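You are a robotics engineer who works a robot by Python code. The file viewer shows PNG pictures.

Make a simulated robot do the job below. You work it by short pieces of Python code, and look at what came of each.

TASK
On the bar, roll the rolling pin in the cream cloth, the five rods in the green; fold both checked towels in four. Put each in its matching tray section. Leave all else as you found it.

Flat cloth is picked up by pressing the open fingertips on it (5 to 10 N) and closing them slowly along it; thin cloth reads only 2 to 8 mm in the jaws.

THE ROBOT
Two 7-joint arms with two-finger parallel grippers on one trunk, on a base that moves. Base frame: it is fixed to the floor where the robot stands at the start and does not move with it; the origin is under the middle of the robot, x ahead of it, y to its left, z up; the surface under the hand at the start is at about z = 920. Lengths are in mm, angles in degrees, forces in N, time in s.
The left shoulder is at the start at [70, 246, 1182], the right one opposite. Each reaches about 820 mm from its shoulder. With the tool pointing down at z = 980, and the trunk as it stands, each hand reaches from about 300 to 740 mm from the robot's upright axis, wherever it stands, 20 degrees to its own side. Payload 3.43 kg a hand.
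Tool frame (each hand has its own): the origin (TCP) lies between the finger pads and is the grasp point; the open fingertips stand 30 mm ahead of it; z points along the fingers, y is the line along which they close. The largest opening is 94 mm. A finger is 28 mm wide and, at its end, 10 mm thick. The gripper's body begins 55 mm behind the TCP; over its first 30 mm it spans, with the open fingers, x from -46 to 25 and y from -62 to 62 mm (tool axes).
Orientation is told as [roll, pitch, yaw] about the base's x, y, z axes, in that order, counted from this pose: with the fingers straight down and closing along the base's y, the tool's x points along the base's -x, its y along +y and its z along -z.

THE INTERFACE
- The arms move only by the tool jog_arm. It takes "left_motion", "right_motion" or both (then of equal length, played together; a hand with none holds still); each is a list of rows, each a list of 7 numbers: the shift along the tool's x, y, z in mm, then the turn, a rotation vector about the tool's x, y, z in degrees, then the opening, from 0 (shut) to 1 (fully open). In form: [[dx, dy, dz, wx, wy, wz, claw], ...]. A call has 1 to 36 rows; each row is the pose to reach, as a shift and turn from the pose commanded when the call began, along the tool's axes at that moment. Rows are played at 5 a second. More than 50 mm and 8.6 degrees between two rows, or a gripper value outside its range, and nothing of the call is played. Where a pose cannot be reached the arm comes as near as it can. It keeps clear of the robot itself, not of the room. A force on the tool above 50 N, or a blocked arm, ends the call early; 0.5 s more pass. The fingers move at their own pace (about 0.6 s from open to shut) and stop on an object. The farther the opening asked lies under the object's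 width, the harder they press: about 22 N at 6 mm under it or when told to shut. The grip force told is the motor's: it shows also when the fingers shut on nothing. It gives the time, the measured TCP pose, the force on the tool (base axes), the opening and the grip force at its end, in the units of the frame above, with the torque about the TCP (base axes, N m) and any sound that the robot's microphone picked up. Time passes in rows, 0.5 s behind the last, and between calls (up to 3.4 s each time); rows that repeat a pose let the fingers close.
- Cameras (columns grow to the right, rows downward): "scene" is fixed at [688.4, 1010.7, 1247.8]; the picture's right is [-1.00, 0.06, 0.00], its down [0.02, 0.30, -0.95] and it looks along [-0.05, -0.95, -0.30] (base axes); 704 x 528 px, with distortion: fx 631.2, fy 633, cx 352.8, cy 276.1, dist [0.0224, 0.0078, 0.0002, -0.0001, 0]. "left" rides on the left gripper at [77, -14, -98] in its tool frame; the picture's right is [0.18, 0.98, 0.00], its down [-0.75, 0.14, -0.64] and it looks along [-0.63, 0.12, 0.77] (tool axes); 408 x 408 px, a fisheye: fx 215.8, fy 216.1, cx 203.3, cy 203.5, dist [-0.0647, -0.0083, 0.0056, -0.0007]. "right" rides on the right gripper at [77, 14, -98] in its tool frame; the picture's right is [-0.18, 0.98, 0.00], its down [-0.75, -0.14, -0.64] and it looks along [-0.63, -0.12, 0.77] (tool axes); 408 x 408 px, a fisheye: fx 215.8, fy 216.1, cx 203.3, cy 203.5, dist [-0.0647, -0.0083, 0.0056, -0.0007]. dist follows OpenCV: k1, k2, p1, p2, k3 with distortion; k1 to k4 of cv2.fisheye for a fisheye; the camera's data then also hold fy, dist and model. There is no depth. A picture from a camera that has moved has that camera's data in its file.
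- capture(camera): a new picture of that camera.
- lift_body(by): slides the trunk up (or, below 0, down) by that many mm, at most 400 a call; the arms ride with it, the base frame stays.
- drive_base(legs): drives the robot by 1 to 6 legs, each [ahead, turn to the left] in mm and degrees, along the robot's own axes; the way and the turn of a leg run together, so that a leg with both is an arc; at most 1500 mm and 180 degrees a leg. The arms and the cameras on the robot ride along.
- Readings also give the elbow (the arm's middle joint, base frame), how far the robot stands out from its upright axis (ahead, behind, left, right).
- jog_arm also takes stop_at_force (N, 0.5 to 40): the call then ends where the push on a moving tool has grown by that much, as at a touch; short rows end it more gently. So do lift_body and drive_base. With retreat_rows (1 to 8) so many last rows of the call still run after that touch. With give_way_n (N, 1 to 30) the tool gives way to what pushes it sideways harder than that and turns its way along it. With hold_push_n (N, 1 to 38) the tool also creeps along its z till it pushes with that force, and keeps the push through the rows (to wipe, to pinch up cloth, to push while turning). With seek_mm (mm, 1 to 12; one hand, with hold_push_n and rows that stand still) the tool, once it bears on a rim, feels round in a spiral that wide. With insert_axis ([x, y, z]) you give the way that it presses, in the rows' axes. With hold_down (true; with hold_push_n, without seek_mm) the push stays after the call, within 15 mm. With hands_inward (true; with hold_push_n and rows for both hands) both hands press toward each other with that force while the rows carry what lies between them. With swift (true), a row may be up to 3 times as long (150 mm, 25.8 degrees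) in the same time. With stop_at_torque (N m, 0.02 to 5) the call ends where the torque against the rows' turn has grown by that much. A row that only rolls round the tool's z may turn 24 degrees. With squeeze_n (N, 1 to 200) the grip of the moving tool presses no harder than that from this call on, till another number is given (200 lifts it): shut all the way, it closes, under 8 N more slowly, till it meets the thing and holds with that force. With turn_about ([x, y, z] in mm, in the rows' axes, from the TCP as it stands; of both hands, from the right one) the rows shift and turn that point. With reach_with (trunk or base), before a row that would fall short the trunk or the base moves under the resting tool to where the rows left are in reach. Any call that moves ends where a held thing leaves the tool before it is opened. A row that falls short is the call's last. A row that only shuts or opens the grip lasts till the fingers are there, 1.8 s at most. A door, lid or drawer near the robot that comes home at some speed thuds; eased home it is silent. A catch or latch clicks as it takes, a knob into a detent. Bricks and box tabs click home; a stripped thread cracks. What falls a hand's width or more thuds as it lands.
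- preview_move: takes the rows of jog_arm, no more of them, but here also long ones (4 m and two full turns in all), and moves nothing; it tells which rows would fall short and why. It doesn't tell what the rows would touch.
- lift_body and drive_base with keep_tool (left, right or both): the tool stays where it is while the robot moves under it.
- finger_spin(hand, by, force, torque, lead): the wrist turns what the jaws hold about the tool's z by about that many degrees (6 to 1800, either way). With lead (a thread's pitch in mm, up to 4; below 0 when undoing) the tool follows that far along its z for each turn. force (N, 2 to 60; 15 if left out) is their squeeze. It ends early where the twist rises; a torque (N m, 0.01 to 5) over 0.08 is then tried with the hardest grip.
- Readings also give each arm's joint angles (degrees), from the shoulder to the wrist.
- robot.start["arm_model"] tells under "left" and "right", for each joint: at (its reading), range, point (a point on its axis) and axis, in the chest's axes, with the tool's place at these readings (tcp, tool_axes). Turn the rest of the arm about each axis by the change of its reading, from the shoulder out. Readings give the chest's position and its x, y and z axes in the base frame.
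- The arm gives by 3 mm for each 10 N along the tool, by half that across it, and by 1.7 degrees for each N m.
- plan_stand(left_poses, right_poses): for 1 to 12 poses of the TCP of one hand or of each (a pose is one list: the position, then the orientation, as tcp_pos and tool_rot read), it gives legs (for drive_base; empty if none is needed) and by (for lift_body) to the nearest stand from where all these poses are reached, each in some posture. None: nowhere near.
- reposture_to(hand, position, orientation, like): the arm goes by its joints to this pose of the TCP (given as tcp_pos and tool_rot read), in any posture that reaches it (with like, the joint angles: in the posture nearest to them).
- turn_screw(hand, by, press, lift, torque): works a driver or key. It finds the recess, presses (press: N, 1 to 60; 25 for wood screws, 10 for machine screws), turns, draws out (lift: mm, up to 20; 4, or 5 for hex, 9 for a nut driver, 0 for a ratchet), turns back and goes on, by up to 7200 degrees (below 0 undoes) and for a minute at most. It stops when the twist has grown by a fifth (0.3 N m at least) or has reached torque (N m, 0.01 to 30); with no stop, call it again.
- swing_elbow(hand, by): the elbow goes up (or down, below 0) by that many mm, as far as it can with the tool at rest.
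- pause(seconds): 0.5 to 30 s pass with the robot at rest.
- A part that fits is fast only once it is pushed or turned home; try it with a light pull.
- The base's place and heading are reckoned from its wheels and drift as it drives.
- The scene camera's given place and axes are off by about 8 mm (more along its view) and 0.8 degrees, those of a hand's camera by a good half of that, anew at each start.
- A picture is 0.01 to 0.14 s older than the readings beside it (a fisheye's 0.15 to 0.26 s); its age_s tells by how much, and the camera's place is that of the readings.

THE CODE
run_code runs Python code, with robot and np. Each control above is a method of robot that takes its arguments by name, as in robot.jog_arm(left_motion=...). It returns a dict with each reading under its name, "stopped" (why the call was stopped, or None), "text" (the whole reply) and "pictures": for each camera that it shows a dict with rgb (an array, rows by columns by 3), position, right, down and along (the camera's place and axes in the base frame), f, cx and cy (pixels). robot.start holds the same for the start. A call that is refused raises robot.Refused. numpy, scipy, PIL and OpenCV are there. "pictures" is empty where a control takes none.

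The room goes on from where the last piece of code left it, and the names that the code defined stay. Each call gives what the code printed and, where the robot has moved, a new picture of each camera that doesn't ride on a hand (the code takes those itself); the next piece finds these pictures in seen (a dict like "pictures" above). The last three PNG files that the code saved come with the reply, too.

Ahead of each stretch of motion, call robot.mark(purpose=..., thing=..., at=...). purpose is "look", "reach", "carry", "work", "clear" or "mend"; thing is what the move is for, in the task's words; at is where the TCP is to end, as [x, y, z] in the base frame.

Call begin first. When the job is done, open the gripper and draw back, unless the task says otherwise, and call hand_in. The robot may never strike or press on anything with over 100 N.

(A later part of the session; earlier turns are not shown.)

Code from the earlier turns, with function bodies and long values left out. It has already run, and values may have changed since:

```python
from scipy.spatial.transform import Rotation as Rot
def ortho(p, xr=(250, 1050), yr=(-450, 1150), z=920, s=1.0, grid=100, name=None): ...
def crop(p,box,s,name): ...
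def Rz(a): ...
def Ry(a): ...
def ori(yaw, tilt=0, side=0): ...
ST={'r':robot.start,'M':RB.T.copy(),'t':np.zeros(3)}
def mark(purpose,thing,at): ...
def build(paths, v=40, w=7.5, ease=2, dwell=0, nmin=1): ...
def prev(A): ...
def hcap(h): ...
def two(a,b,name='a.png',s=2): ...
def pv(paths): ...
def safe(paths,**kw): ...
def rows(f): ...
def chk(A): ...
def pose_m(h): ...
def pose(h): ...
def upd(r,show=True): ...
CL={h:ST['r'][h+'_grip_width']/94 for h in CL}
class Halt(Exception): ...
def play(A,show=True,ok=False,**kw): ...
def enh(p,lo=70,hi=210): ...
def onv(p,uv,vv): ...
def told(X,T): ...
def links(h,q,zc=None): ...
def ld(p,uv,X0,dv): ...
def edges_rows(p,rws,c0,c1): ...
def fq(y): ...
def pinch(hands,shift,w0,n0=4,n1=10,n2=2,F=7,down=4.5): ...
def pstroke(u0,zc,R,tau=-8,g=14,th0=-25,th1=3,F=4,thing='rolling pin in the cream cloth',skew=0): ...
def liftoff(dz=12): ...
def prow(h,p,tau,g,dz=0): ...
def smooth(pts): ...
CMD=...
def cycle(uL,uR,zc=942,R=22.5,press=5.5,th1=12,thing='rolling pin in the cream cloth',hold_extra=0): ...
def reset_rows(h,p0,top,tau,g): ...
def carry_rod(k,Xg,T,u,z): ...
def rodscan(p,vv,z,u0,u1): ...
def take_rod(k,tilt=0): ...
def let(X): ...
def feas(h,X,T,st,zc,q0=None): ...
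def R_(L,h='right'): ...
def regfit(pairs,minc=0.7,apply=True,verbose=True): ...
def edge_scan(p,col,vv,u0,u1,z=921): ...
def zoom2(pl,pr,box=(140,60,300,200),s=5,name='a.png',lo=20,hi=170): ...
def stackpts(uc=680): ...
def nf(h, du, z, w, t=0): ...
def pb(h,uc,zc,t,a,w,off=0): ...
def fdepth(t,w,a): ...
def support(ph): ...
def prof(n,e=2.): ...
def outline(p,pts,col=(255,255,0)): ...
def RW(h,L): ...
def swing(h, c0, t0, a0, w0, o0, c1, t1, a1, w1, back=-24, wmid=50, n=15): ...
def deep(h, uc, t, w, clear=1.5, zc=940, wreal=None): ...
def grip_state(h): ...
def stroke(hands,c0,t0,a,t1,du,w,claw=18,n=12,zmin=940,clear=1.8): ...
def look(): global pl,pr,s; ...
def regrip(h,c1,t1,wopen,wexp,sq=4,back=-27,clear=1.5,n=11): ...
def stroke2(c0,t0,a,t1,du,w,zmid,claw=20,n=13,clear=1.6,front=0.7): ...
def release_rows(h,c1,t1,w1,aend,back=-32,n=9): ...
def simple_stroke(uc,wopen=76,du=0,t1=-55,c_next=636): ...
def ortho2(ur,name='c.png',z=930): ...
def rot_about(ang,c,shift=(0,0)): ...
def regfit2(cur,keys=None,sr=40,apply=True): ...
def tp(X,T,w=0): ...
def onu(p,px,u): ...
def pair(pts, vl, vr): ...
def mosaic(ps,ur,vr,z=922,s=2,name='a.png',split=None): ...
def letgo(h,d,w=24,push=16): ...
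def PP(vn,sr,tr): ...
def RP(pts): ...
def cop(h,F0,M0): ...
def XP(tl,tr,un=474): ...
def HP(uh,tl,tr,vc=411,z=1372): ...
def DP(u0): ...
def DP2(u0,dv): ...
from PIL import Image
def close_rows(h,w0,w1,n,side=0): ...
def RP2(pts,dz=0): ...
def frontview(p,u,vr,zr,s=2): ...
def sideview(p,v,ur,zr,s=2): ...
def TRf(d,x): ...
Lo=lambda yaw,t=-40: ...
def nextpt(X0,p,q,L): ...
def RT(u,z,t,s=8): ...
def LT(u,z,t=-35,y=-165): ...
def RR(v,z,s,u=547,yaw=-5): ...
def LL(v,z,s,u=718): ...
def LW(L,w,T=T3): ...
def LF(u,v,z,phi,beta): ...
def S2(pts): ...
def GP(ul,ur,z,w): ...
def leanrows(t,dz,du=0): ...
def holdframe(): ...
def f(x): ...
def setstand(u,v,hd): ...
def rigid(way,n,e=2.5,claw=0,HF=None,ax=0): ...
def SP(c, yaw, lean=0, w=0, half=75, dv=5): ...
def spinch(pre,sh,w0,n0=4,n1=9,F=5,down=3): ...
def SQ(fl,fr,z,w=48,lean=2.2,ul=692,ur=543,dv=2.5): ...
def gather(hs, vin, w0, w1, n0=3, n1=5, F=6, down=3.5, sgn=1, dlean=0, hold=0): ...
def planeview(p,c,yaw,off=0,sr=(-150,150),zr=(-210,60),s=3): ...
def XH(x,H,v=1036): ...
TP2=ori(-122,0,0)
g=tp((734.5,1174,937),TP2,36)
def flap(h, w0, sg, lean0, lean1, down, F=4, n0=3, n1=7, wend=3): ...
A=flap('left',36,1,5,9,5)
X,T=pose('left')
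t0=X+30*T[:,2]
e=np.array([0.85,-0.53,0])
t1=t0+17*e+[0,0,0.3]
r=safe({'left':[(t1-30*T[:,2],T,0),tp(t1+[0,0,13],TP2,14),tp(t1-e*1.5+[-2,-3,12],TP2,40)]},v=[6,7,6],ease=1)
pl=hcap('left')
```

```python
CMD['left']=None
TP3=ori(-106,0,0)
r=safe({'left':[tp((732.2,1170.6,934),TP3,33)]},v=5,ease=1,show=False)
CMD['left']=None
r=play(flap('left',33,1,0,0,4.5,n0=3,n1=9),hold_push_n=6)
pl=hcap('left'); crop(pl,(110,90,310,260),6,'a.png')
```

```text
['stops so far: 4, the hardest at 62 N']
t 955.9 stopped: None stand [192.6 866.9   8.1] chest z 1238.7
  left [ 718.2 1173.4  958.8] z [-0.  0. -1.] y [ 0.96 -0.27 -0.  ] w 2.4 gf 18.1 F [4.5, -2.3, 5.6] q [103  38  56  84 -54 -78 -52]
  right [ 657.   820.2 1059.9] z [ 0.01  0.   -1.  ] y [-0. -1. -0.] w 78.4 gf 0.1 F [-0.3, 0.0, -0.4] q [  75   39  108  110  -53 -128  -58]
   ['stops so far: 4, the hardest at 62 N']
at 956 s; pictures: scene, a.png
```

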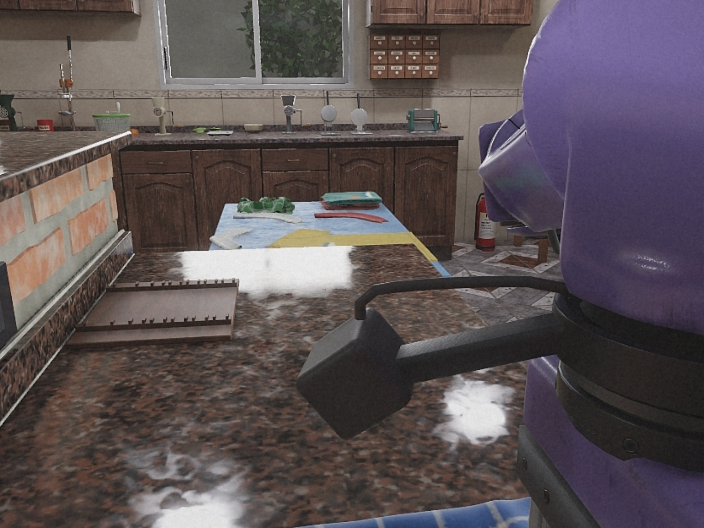

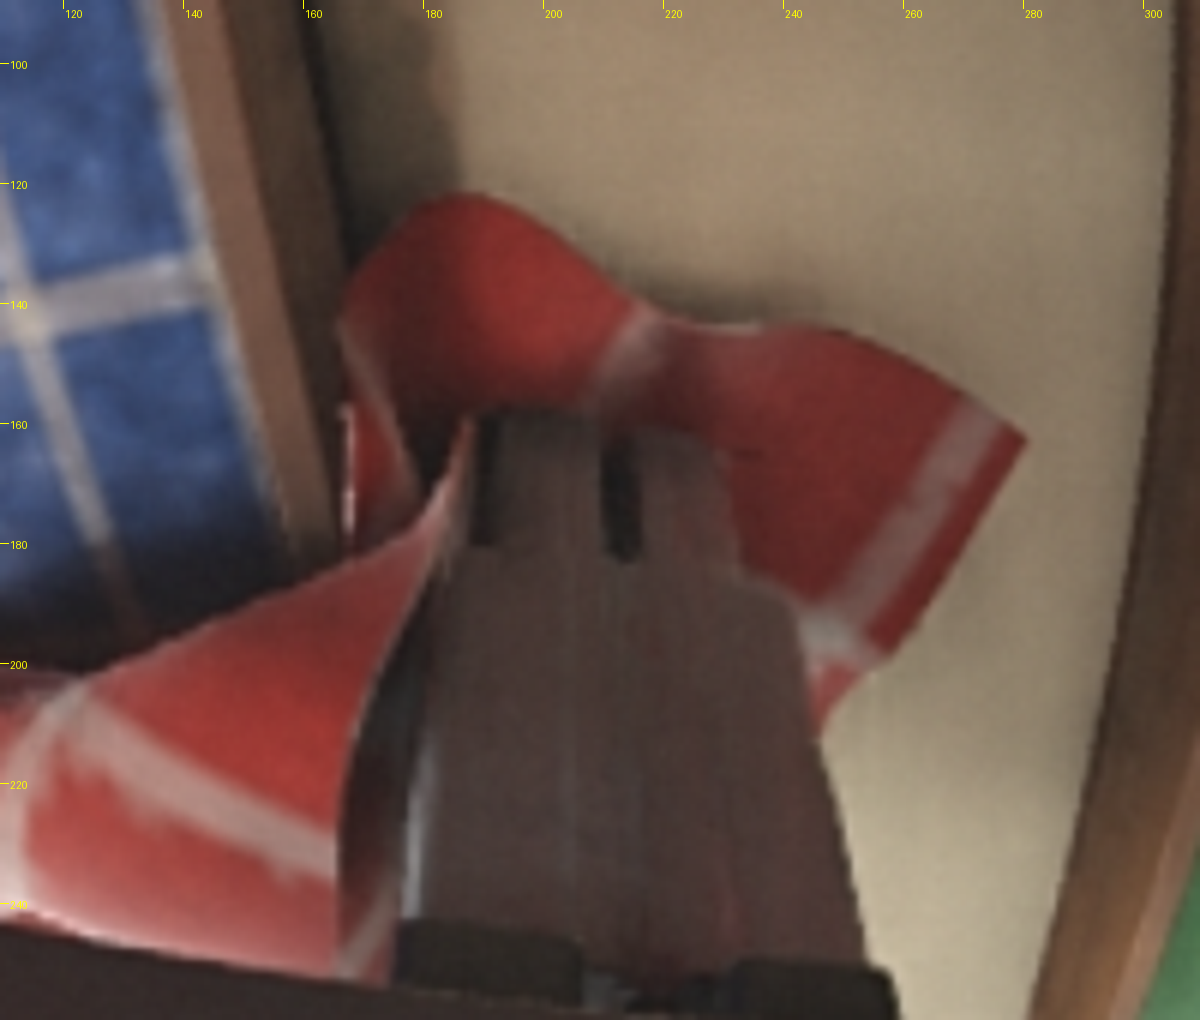

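```python
CMD['left']=None; CL['left']=0
mark('mend','red checked towel',(540,1205,1240))
r=safe({'left':[tp((716,1176,975),TP3,0),tp((670,1195,1070),ori(-70),0),tp((540,1205,1205),ori(-10),0)]},v=[14,28,32])
pl=hcap('left'); pr=hcap('right'); two(pl,pr,'a.png')
```

```text
t 960.2 stopped: None stand [192.6 866.9   8.1] chest z 1239.0
  left [ 540.3 1207.2 1233.4] z [-0. -0. -1.] y [ 0.18  0.98 -0.01] w 2.4 gf 18.2 F [0.6, -1.5, 0.0] q [ 164   62   40  117  -17 -117   63]
  right [ 656.8  820.9 1060.1] z [ 0.01  0.   -1.  ] y [-0. -1. -0.] w 78.4 gf 0.2 F [-0.4, -0.1, -0.2] q [  75   39  108  110  -53 -128  -58]
   ['stops so far: 4, the hardest at 62 N']
at 960 s; pictures: scene, a.png
```

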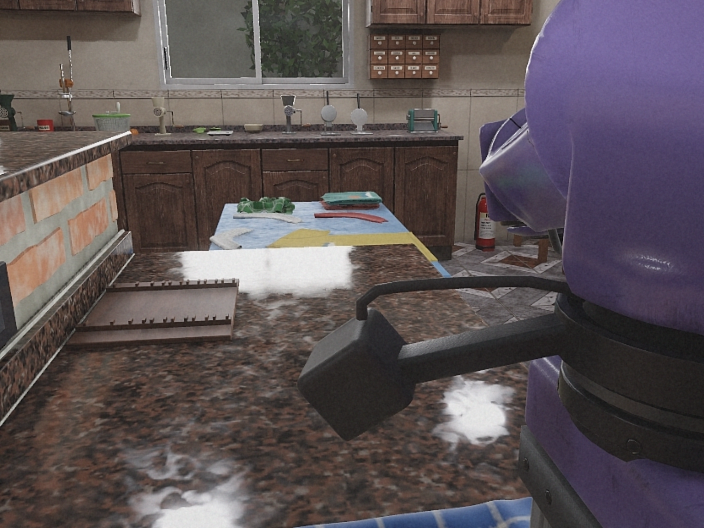

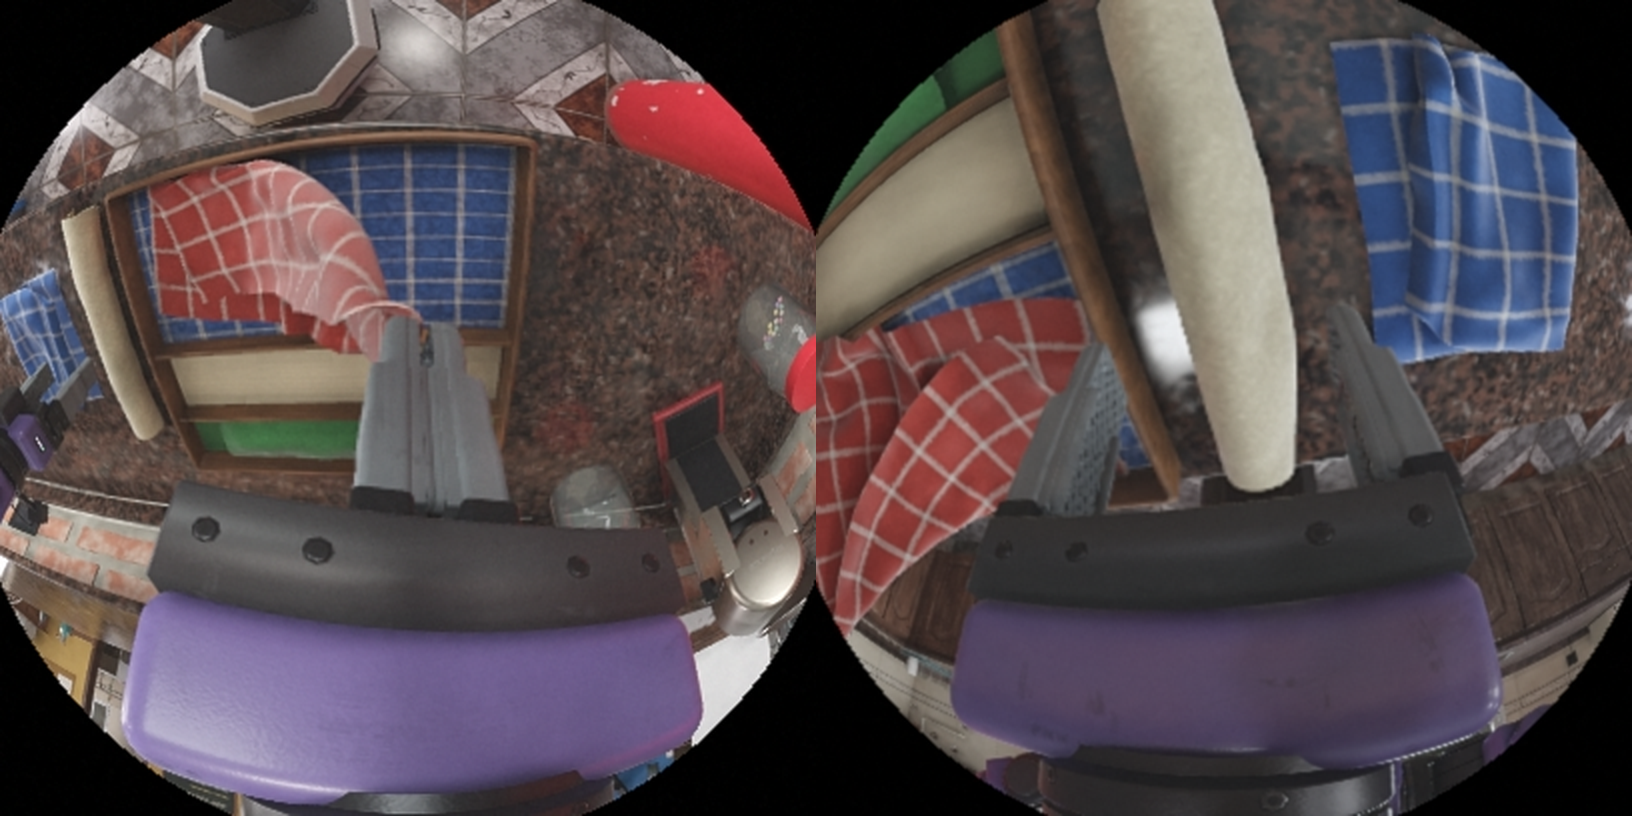

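```python
ortho(pl,(440,1050),(740,1800),z=935,s=1.5,grid=50,name='a.png')
crop(pl,(120,120,260,230),8,'b.png')
W=Image.new('RGB',(816,816)); crop(pr,(0,100,160,330),5,'c.png')
```

```text
at 960 s; pictures: a.png, b.png, c.png
```

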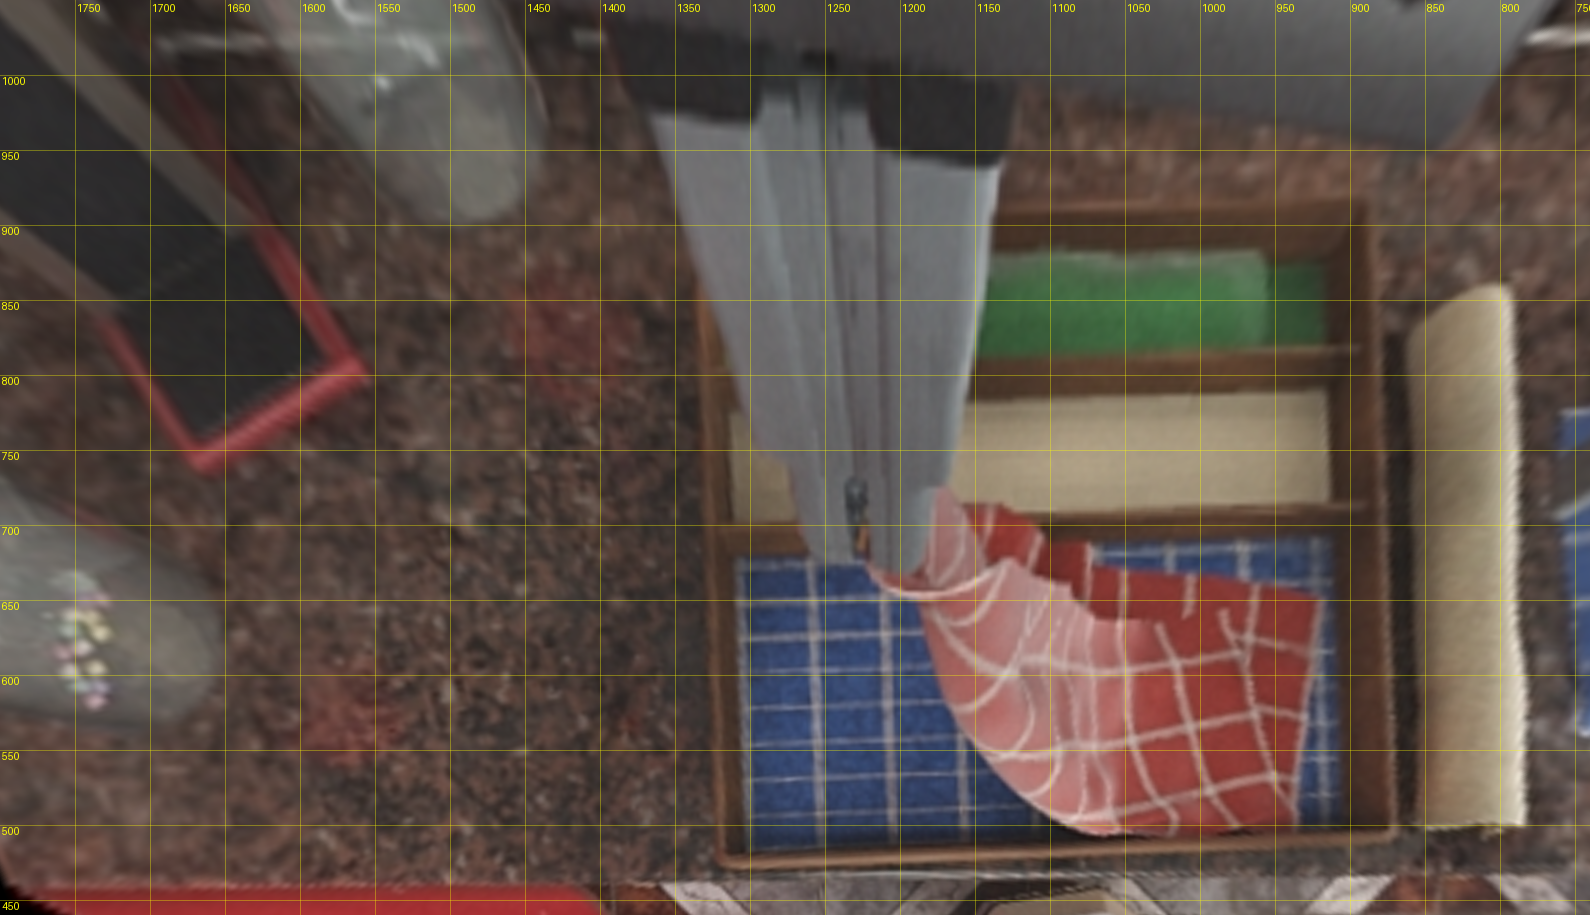

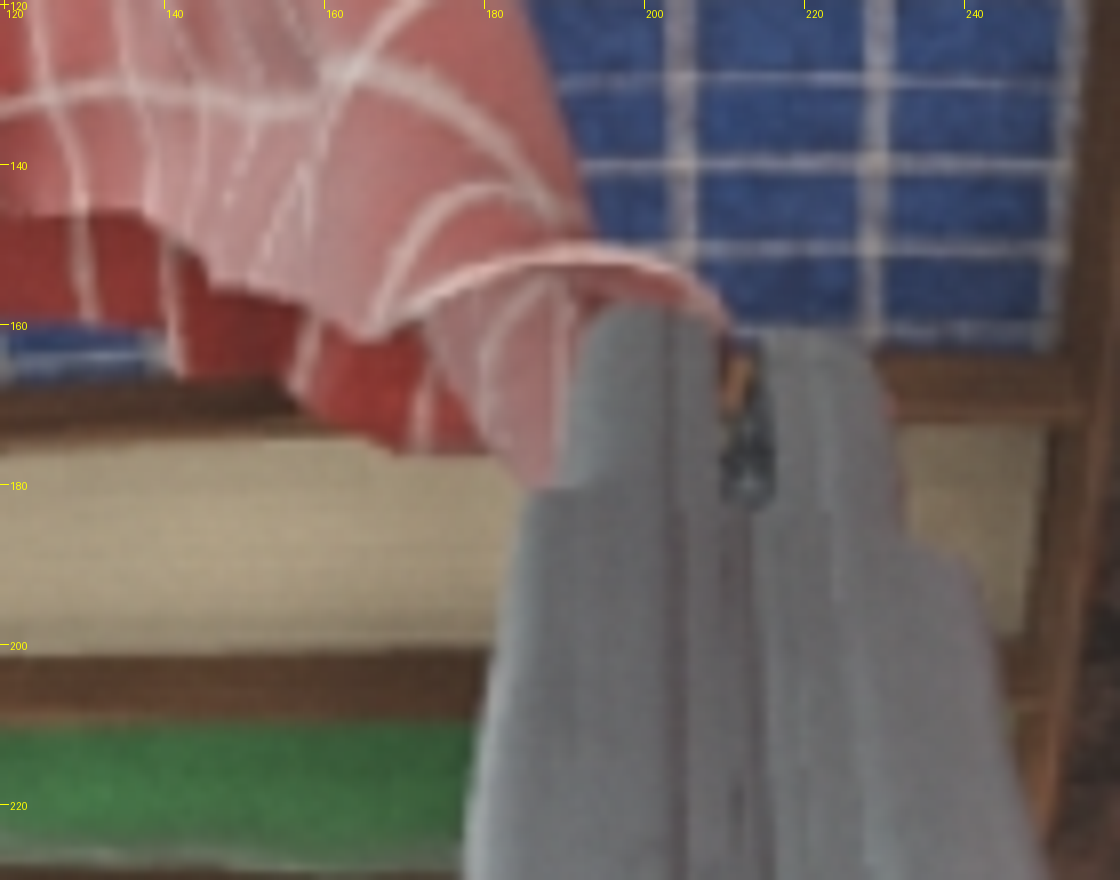

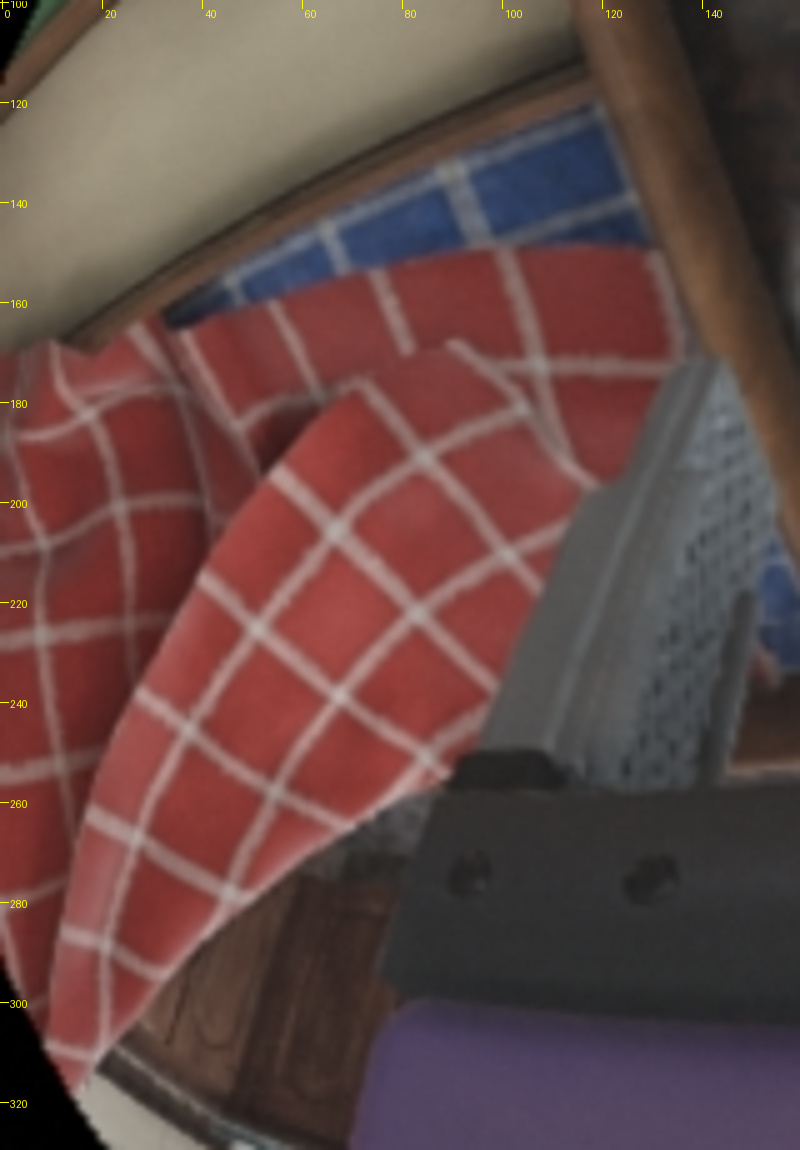

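```python
CMD['right']=None
TC=ori(180,10,0)
mark('reach','cream cloth with the rolling pin',tp((659,825,927),TC)[0])
A=build({'right':[tp((664,817,985),TC,74),tp((659,817,950),TC,74),tp((656,817,927.5),TC,74)]},v=[20,14,9],ease=1)
for w_,dv in((64,3),(54,6),(44,8),(30,8.2),(0,8.4),(0,8.5)):
    g=tp((656,817+dv,927.5),TC,w_); A['right'].append((g[0],g[1],w_/94))
if chk(A): r=play(A)
pr=hcap('right'); crop(pr,(60,0,360,300),4,'a.png')
```

```text
t 964.3 stopped: None stand [192.6 866.9   8.1] chest z 1240.0
  left [ 540.5 1207.1 1233.3] z [-0. -0. -1.] y [ 0.18  0.98 -0.01] w 2.4 gf 18.3 F [0.6, -1.6, 0.2] q [ 164   62   40  118  -17 -116   63]
  right [661.4 825.3 956.9] z [-0.18 -0.   -0.98] y [-0. -1.  0.] w 44.6 gf 20.7 F [-0.6, -0.5, 0.3] q [  62   34  108   98  -61 -122  -70]
   ['stops so far: 4, the hardest at 62 N']
at 964 s; pictures: scene, a.png
```

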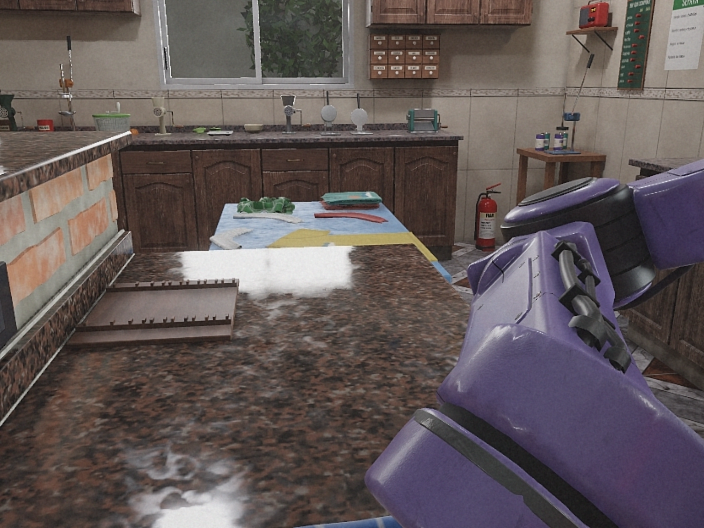

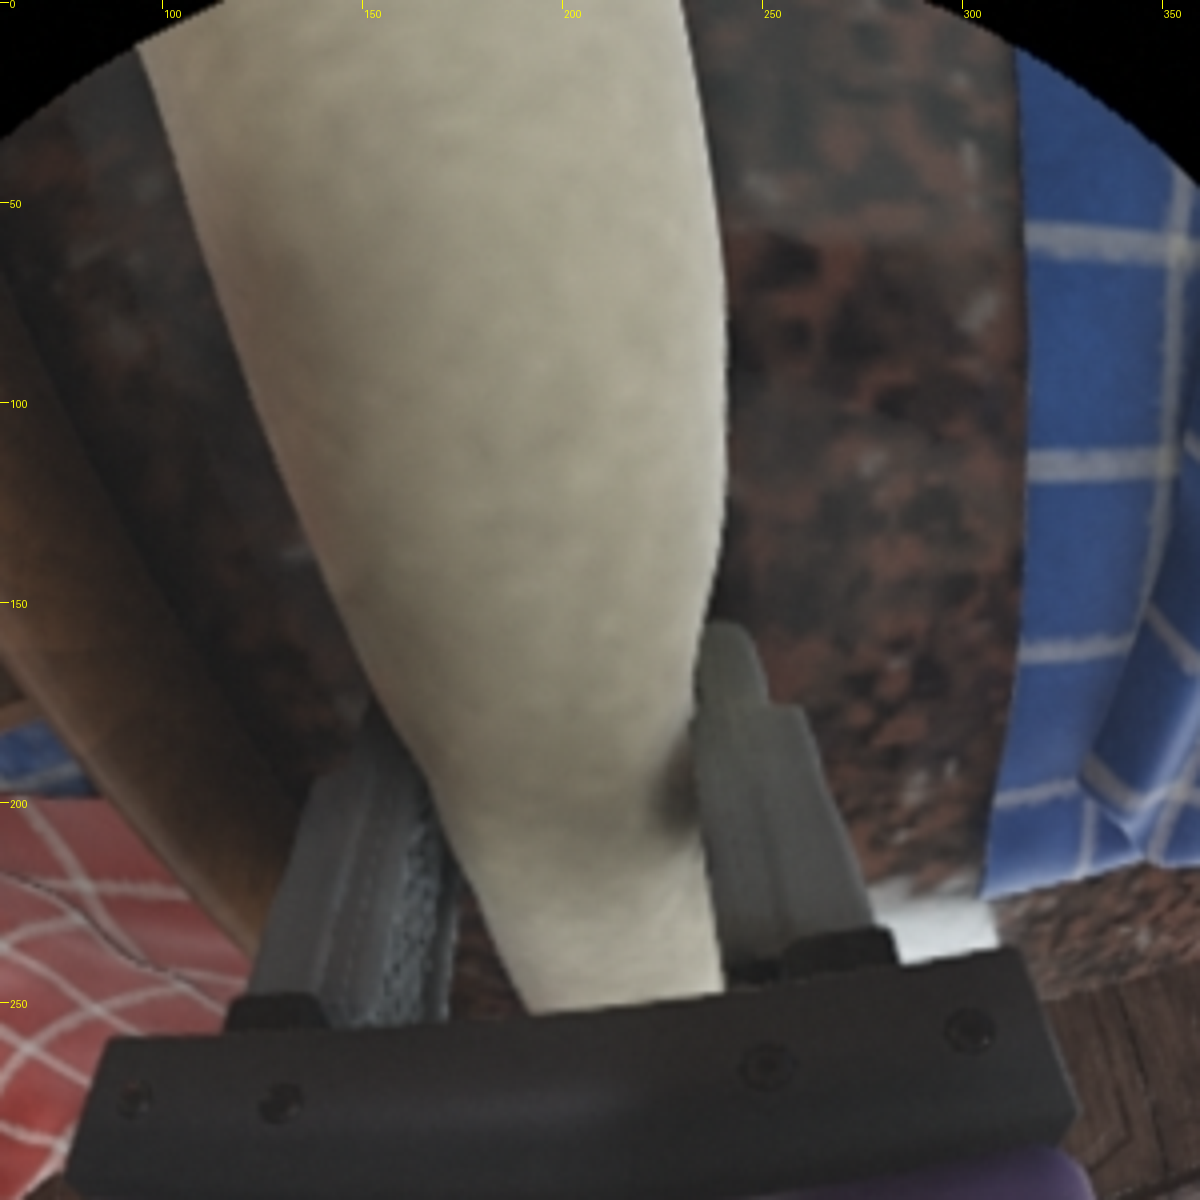

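```python
CMD['right']=None; CL['right']=0
F0=np.array(ST['r']['right_ft_force']); M0=np.array(ST['r']['right_ft_torque'])
mark('carry','cream cloth with the rolling pin',tp((662,822,975),TC)[0])
r=safe({'right':[tp((662,822,975),TC,0)]},v=14,ease=1)
print(ST['M']@(np.array(r['right_ft_force'])-F0),ST['M']@(np.array(r['right_ft_torque'])-M0))
pr=hcap('right'); pl=hcap('left'); two(pl,pr,'a.png'); frontview(pl,660,(700,950),(900,1050),s=3).save('b.png'); sideview(pl,825,(450,880),(890,1060),s=3).save('b.png')
```

```text
t 965.7 stopped: None stand [192.6 866.9   8.1] chest z 1238.8
  left [ 540.8 1207.1 1233.3] z [-0. -0. -1.] y [ 0.18  0.98 -0.01] w 2.4 gf 17.7 F [0.7, -1.6, 0.1] q [ 164   62   40  117  -17 -117   63]
  right [ 667.   822.5 1005.2] z [-0.18 -0.   -0.98] y [-0. -1.  0.] w 44.6 gf 20.4 F [-0.3, 0.2, -3.1] q [  69   35  108   99  -52 -126  -65]
   ['stops so far: 4, the hardest at 62 N']
[ 0.35  0.68 -3.4 ] [-0.01  0.08 -0.03]
at 966 s; pictures: scene, a.png, b.png
```

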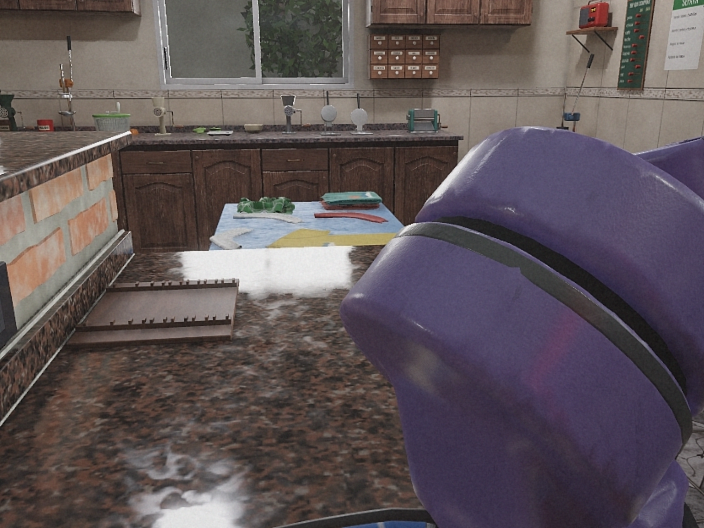

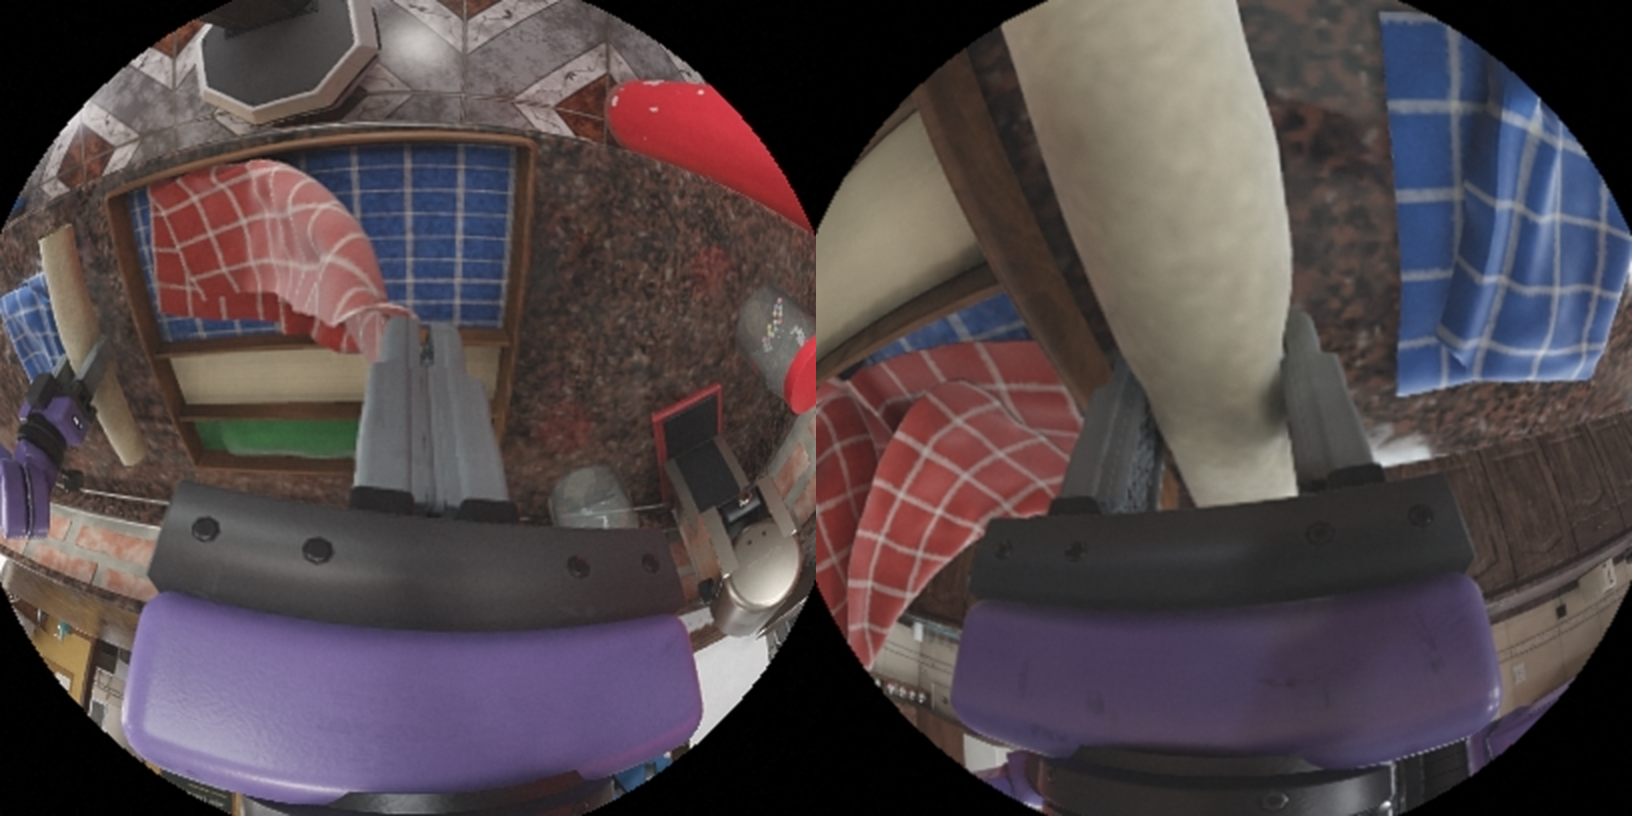

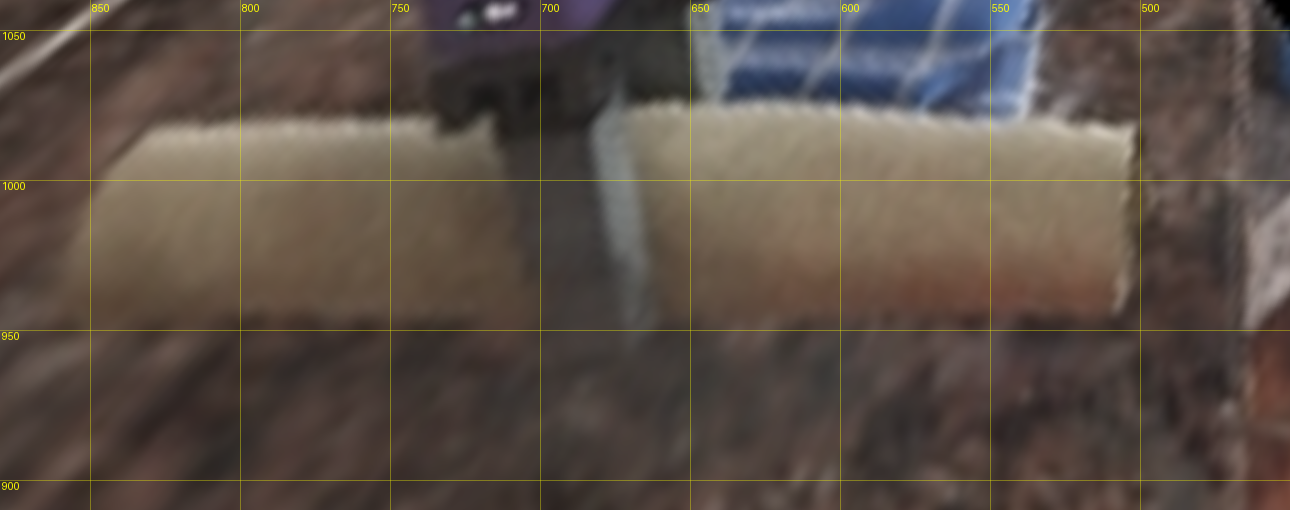

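```python
import inspect
pl=hcap('left'); pr=hcap('right')
two(pl,pr,'a.png')
```

```text
at 966 s; pictures: a.png
```

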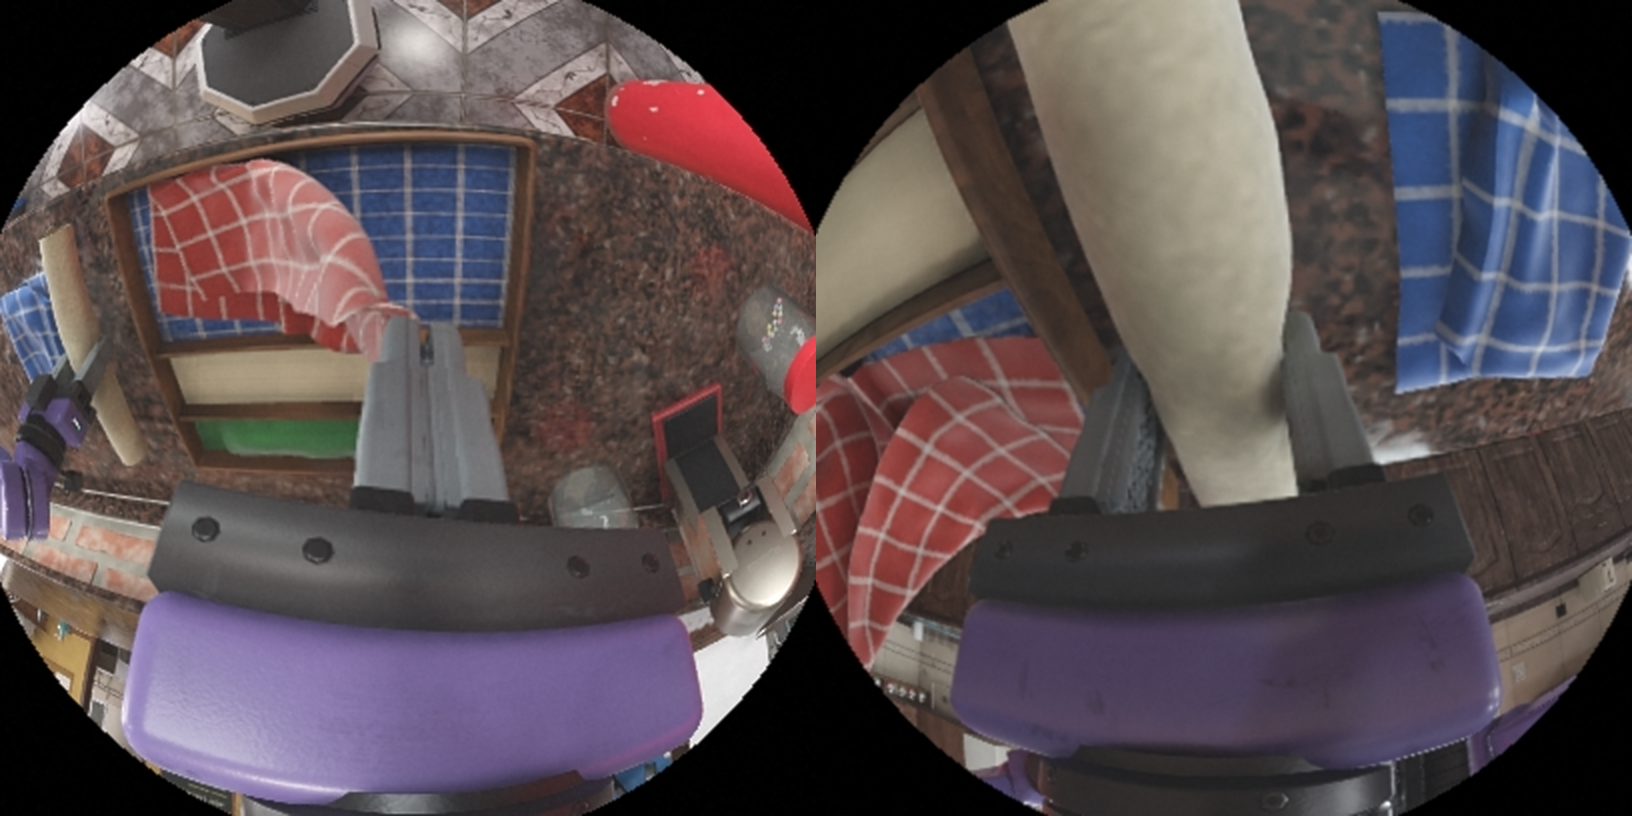

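```python
ortho(pl,(440,920),(840,1360),z=935,s=2,grid=50,name='a.png')
crop(pl,(50,60,280,250),5,'b.png')
for h in('left','right'):
    X,T=pose_m(h); print(h,np.round(X+30*T[:,2],1),np.round(T,2).tolist())
print(CMD,CL)
```

```text
left [ 540.7 1207.  1203.3] [[-0.98, 0.18, -0.0], [0.18, 0.98, -0.0], [0.0, -0.01, -1.0]]
right [661.7 822.4 975.7] [[0.98, -0.0, -0.18], [-0.0, -1.0, -0.0], [-0.18, 0.0, -0.98]]
{'left': None, 'right': None} {'left': 0.0, 'right': 0.0}
at 966 s; pictures: a.png, b.png
```

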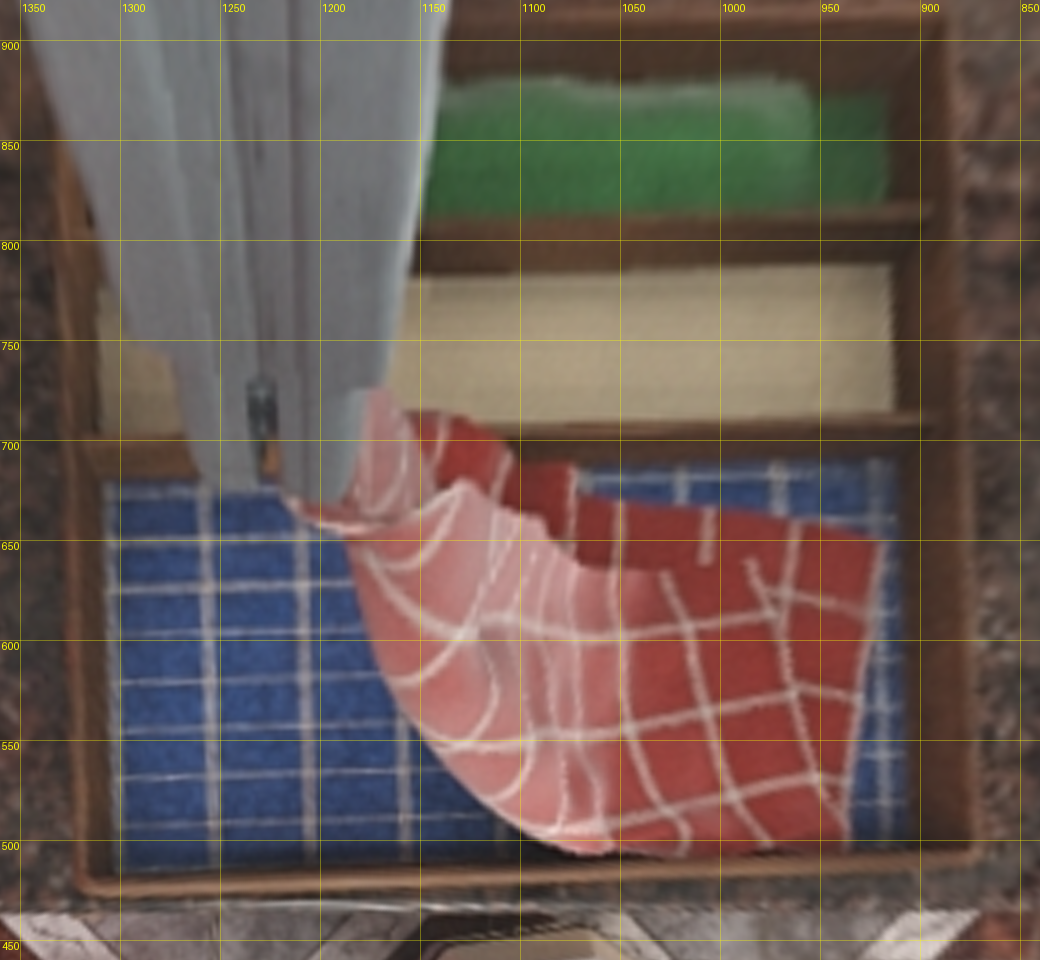

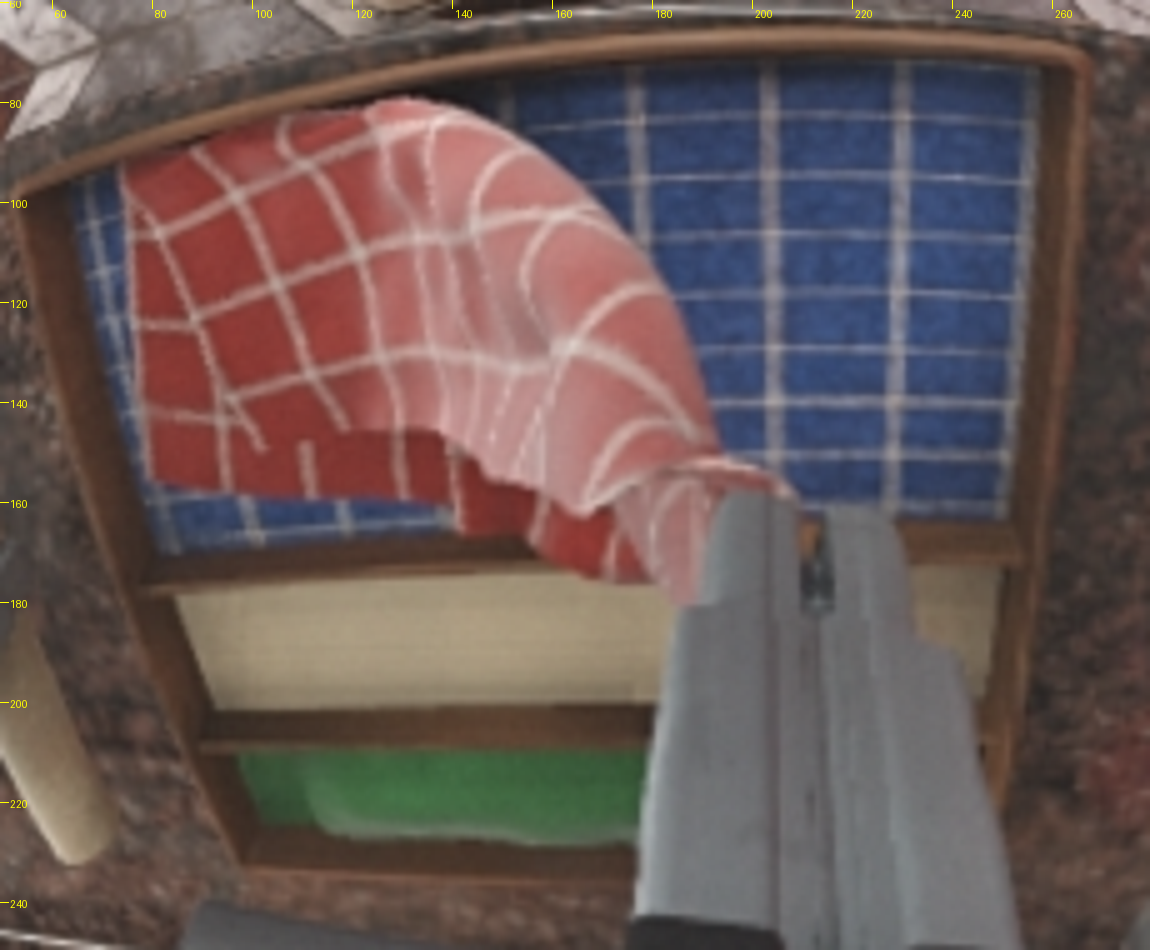

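```python
X,T=pose('right'); TC=T.copy()
def TCk(dy,lean): return Ry(-lean)@Rz(dy)@TC
P=[tp((672,826,1003),TCk(-5,0)),tp((715,850,1008),TCk(-50,0)),tp((748,930,1008),TCk(-88.8,3)),tp((747,1085,1000),TCk(-88.8,9)),tp((747,1098,970),TCk(-88.8,10))]
A=build({'right':P},v=32,w=5.5,ease=3)
print(len(A['right']),prev(A))
print(pv({'right':[P[1],P[2],P[4],tp((747,1098,934),TCk(-88.8,10))]}))
print(TCk(-88.8,10).round(2))
print(ST['r']['text'])
```

```text
26 every row is in reach
every row is in reach
[[ 0.05 -0.98  0.17]
 [-0.98 -0.02  0.18]
 [-0.17 -0.17 -0.97]]
time_s: 965.7
left_tcp_pos: [451.9, 1234.2, 1233.3]
left_tool_rot: [-0.3, 0.2, -6.1]
left_ft_force: [0.7, -1.6, 0.1]
left_ft_torque: [0.22, 0.13, -0.05]
left_grip_width: 2.4
left_finger_force: 17.7
left_joint angles: [163.6, 62.0, 40.0, 117.4, -17.1, -116.6, 63.2]
left_elbow: [153.0, 1381.0, 1379.0]
right_tcp_pos: [606.3, 860.0, 1005.2]
right_tool_rot: [0.1, -10.2, -175.9]
right_ft_force: [-0.3, 0.2, -3.1]
right_ft_torque: [-0.04, -0.03, -0.04]
right_grip_width: 44.6
right_finger_force: 20.4
right_joint angles: [68.9, 35.4, 107.8, 99.2, -51.8, -126.5, -65.4]
right_elbow: [511.0, 554.0, 1156.0]
right joints allow a turn about the tool's z of: [320.0, -130.0]
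trunk travel left (down, up): [-819.0, 21.0]
robot x, y, heading: [129.9, 869.1, 12.4]
stands out: [590.0, 270.0, 570.0, 460.0]
chest position: [126.8, 870.5, 1238.8]
chest axes: [[0.977, 0.2133, -0.0004], [-0.2133, 0.977, 0.0], [0.0004, 0.0, 1.0]]
stops so far: 4, the hardest at 62 N
at 966 s; pictures: scene
```

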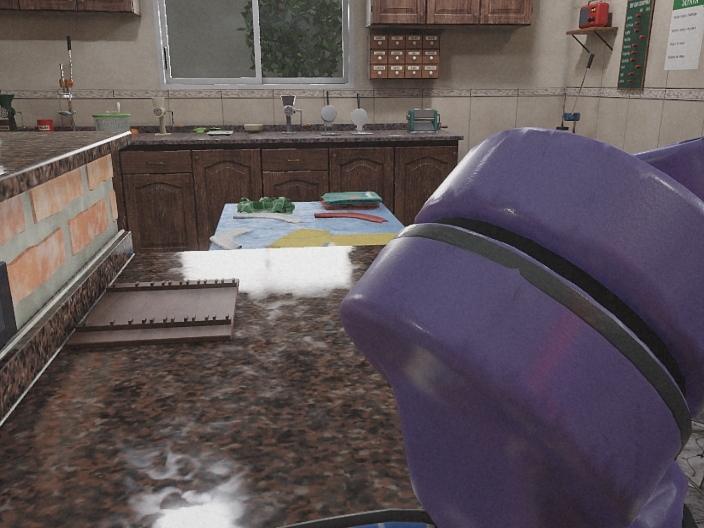

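```python
for ln in (0,3,6):
    print(ln,pv({'right':[P[1],P[2],tp((748,1098,975),TCk(-88.8,ln)),tp((748,1098,932),TCk(-88.8,ln))]}))
ln=6
P=[tp((672,826,1003),TCk(-5,0)),tp((715,850,1008),TCk(-50,0)),tp((748,930,1008),TCk(-88.8,3)),tp((748,1085,1002),TCk(-88.8,ln)),tp((748,1100,978),TCk(-88.8,ln))]
mark('carry','rolling pin in the cream cloth',P[-1][0])
r=safe({'right':P},v=30,w=5.5,ease=3)
pl=hcap('left'); pr=hcap('right'); two(pl,pr,'a.png')
```

```text
0 right hand would fall short: row 4 (row 4: the arm would meet the robot's body; short by 36.0 mm and 0.0 degrees; the last pose is in reach with the trunk moved by -50.0 mm; with reach_with the robot looks for a place from which the rows are in reach)
3 every row is in reach
6 every row is in reach
t 971.7 stopped: None stand [192.6 866.9   8.1] chest z 1239.1
  left [ 540.8 1207.4 1233.1] z [-0. -0. -1.] y [ 0.18  0.98 -0.01] w 2.4 gf 17.8 F [0.2, -1.6, 0.4] q [ 164   62   40  117  -17 -116   63]
  right [ 744.2 1094.9 1008.1] z [ 0.1   0.18 -0.98] y [-0.99 -0.02 -0.1 ] w 44.6 gf 21.4 F [-0.4, -0.7, -2.6] q [ 82 -16  97  39 -75 -93  -2]
   ['stops so far: 4, the hardest at 62 N']
at 972 s; pictures: scene, a.png
```

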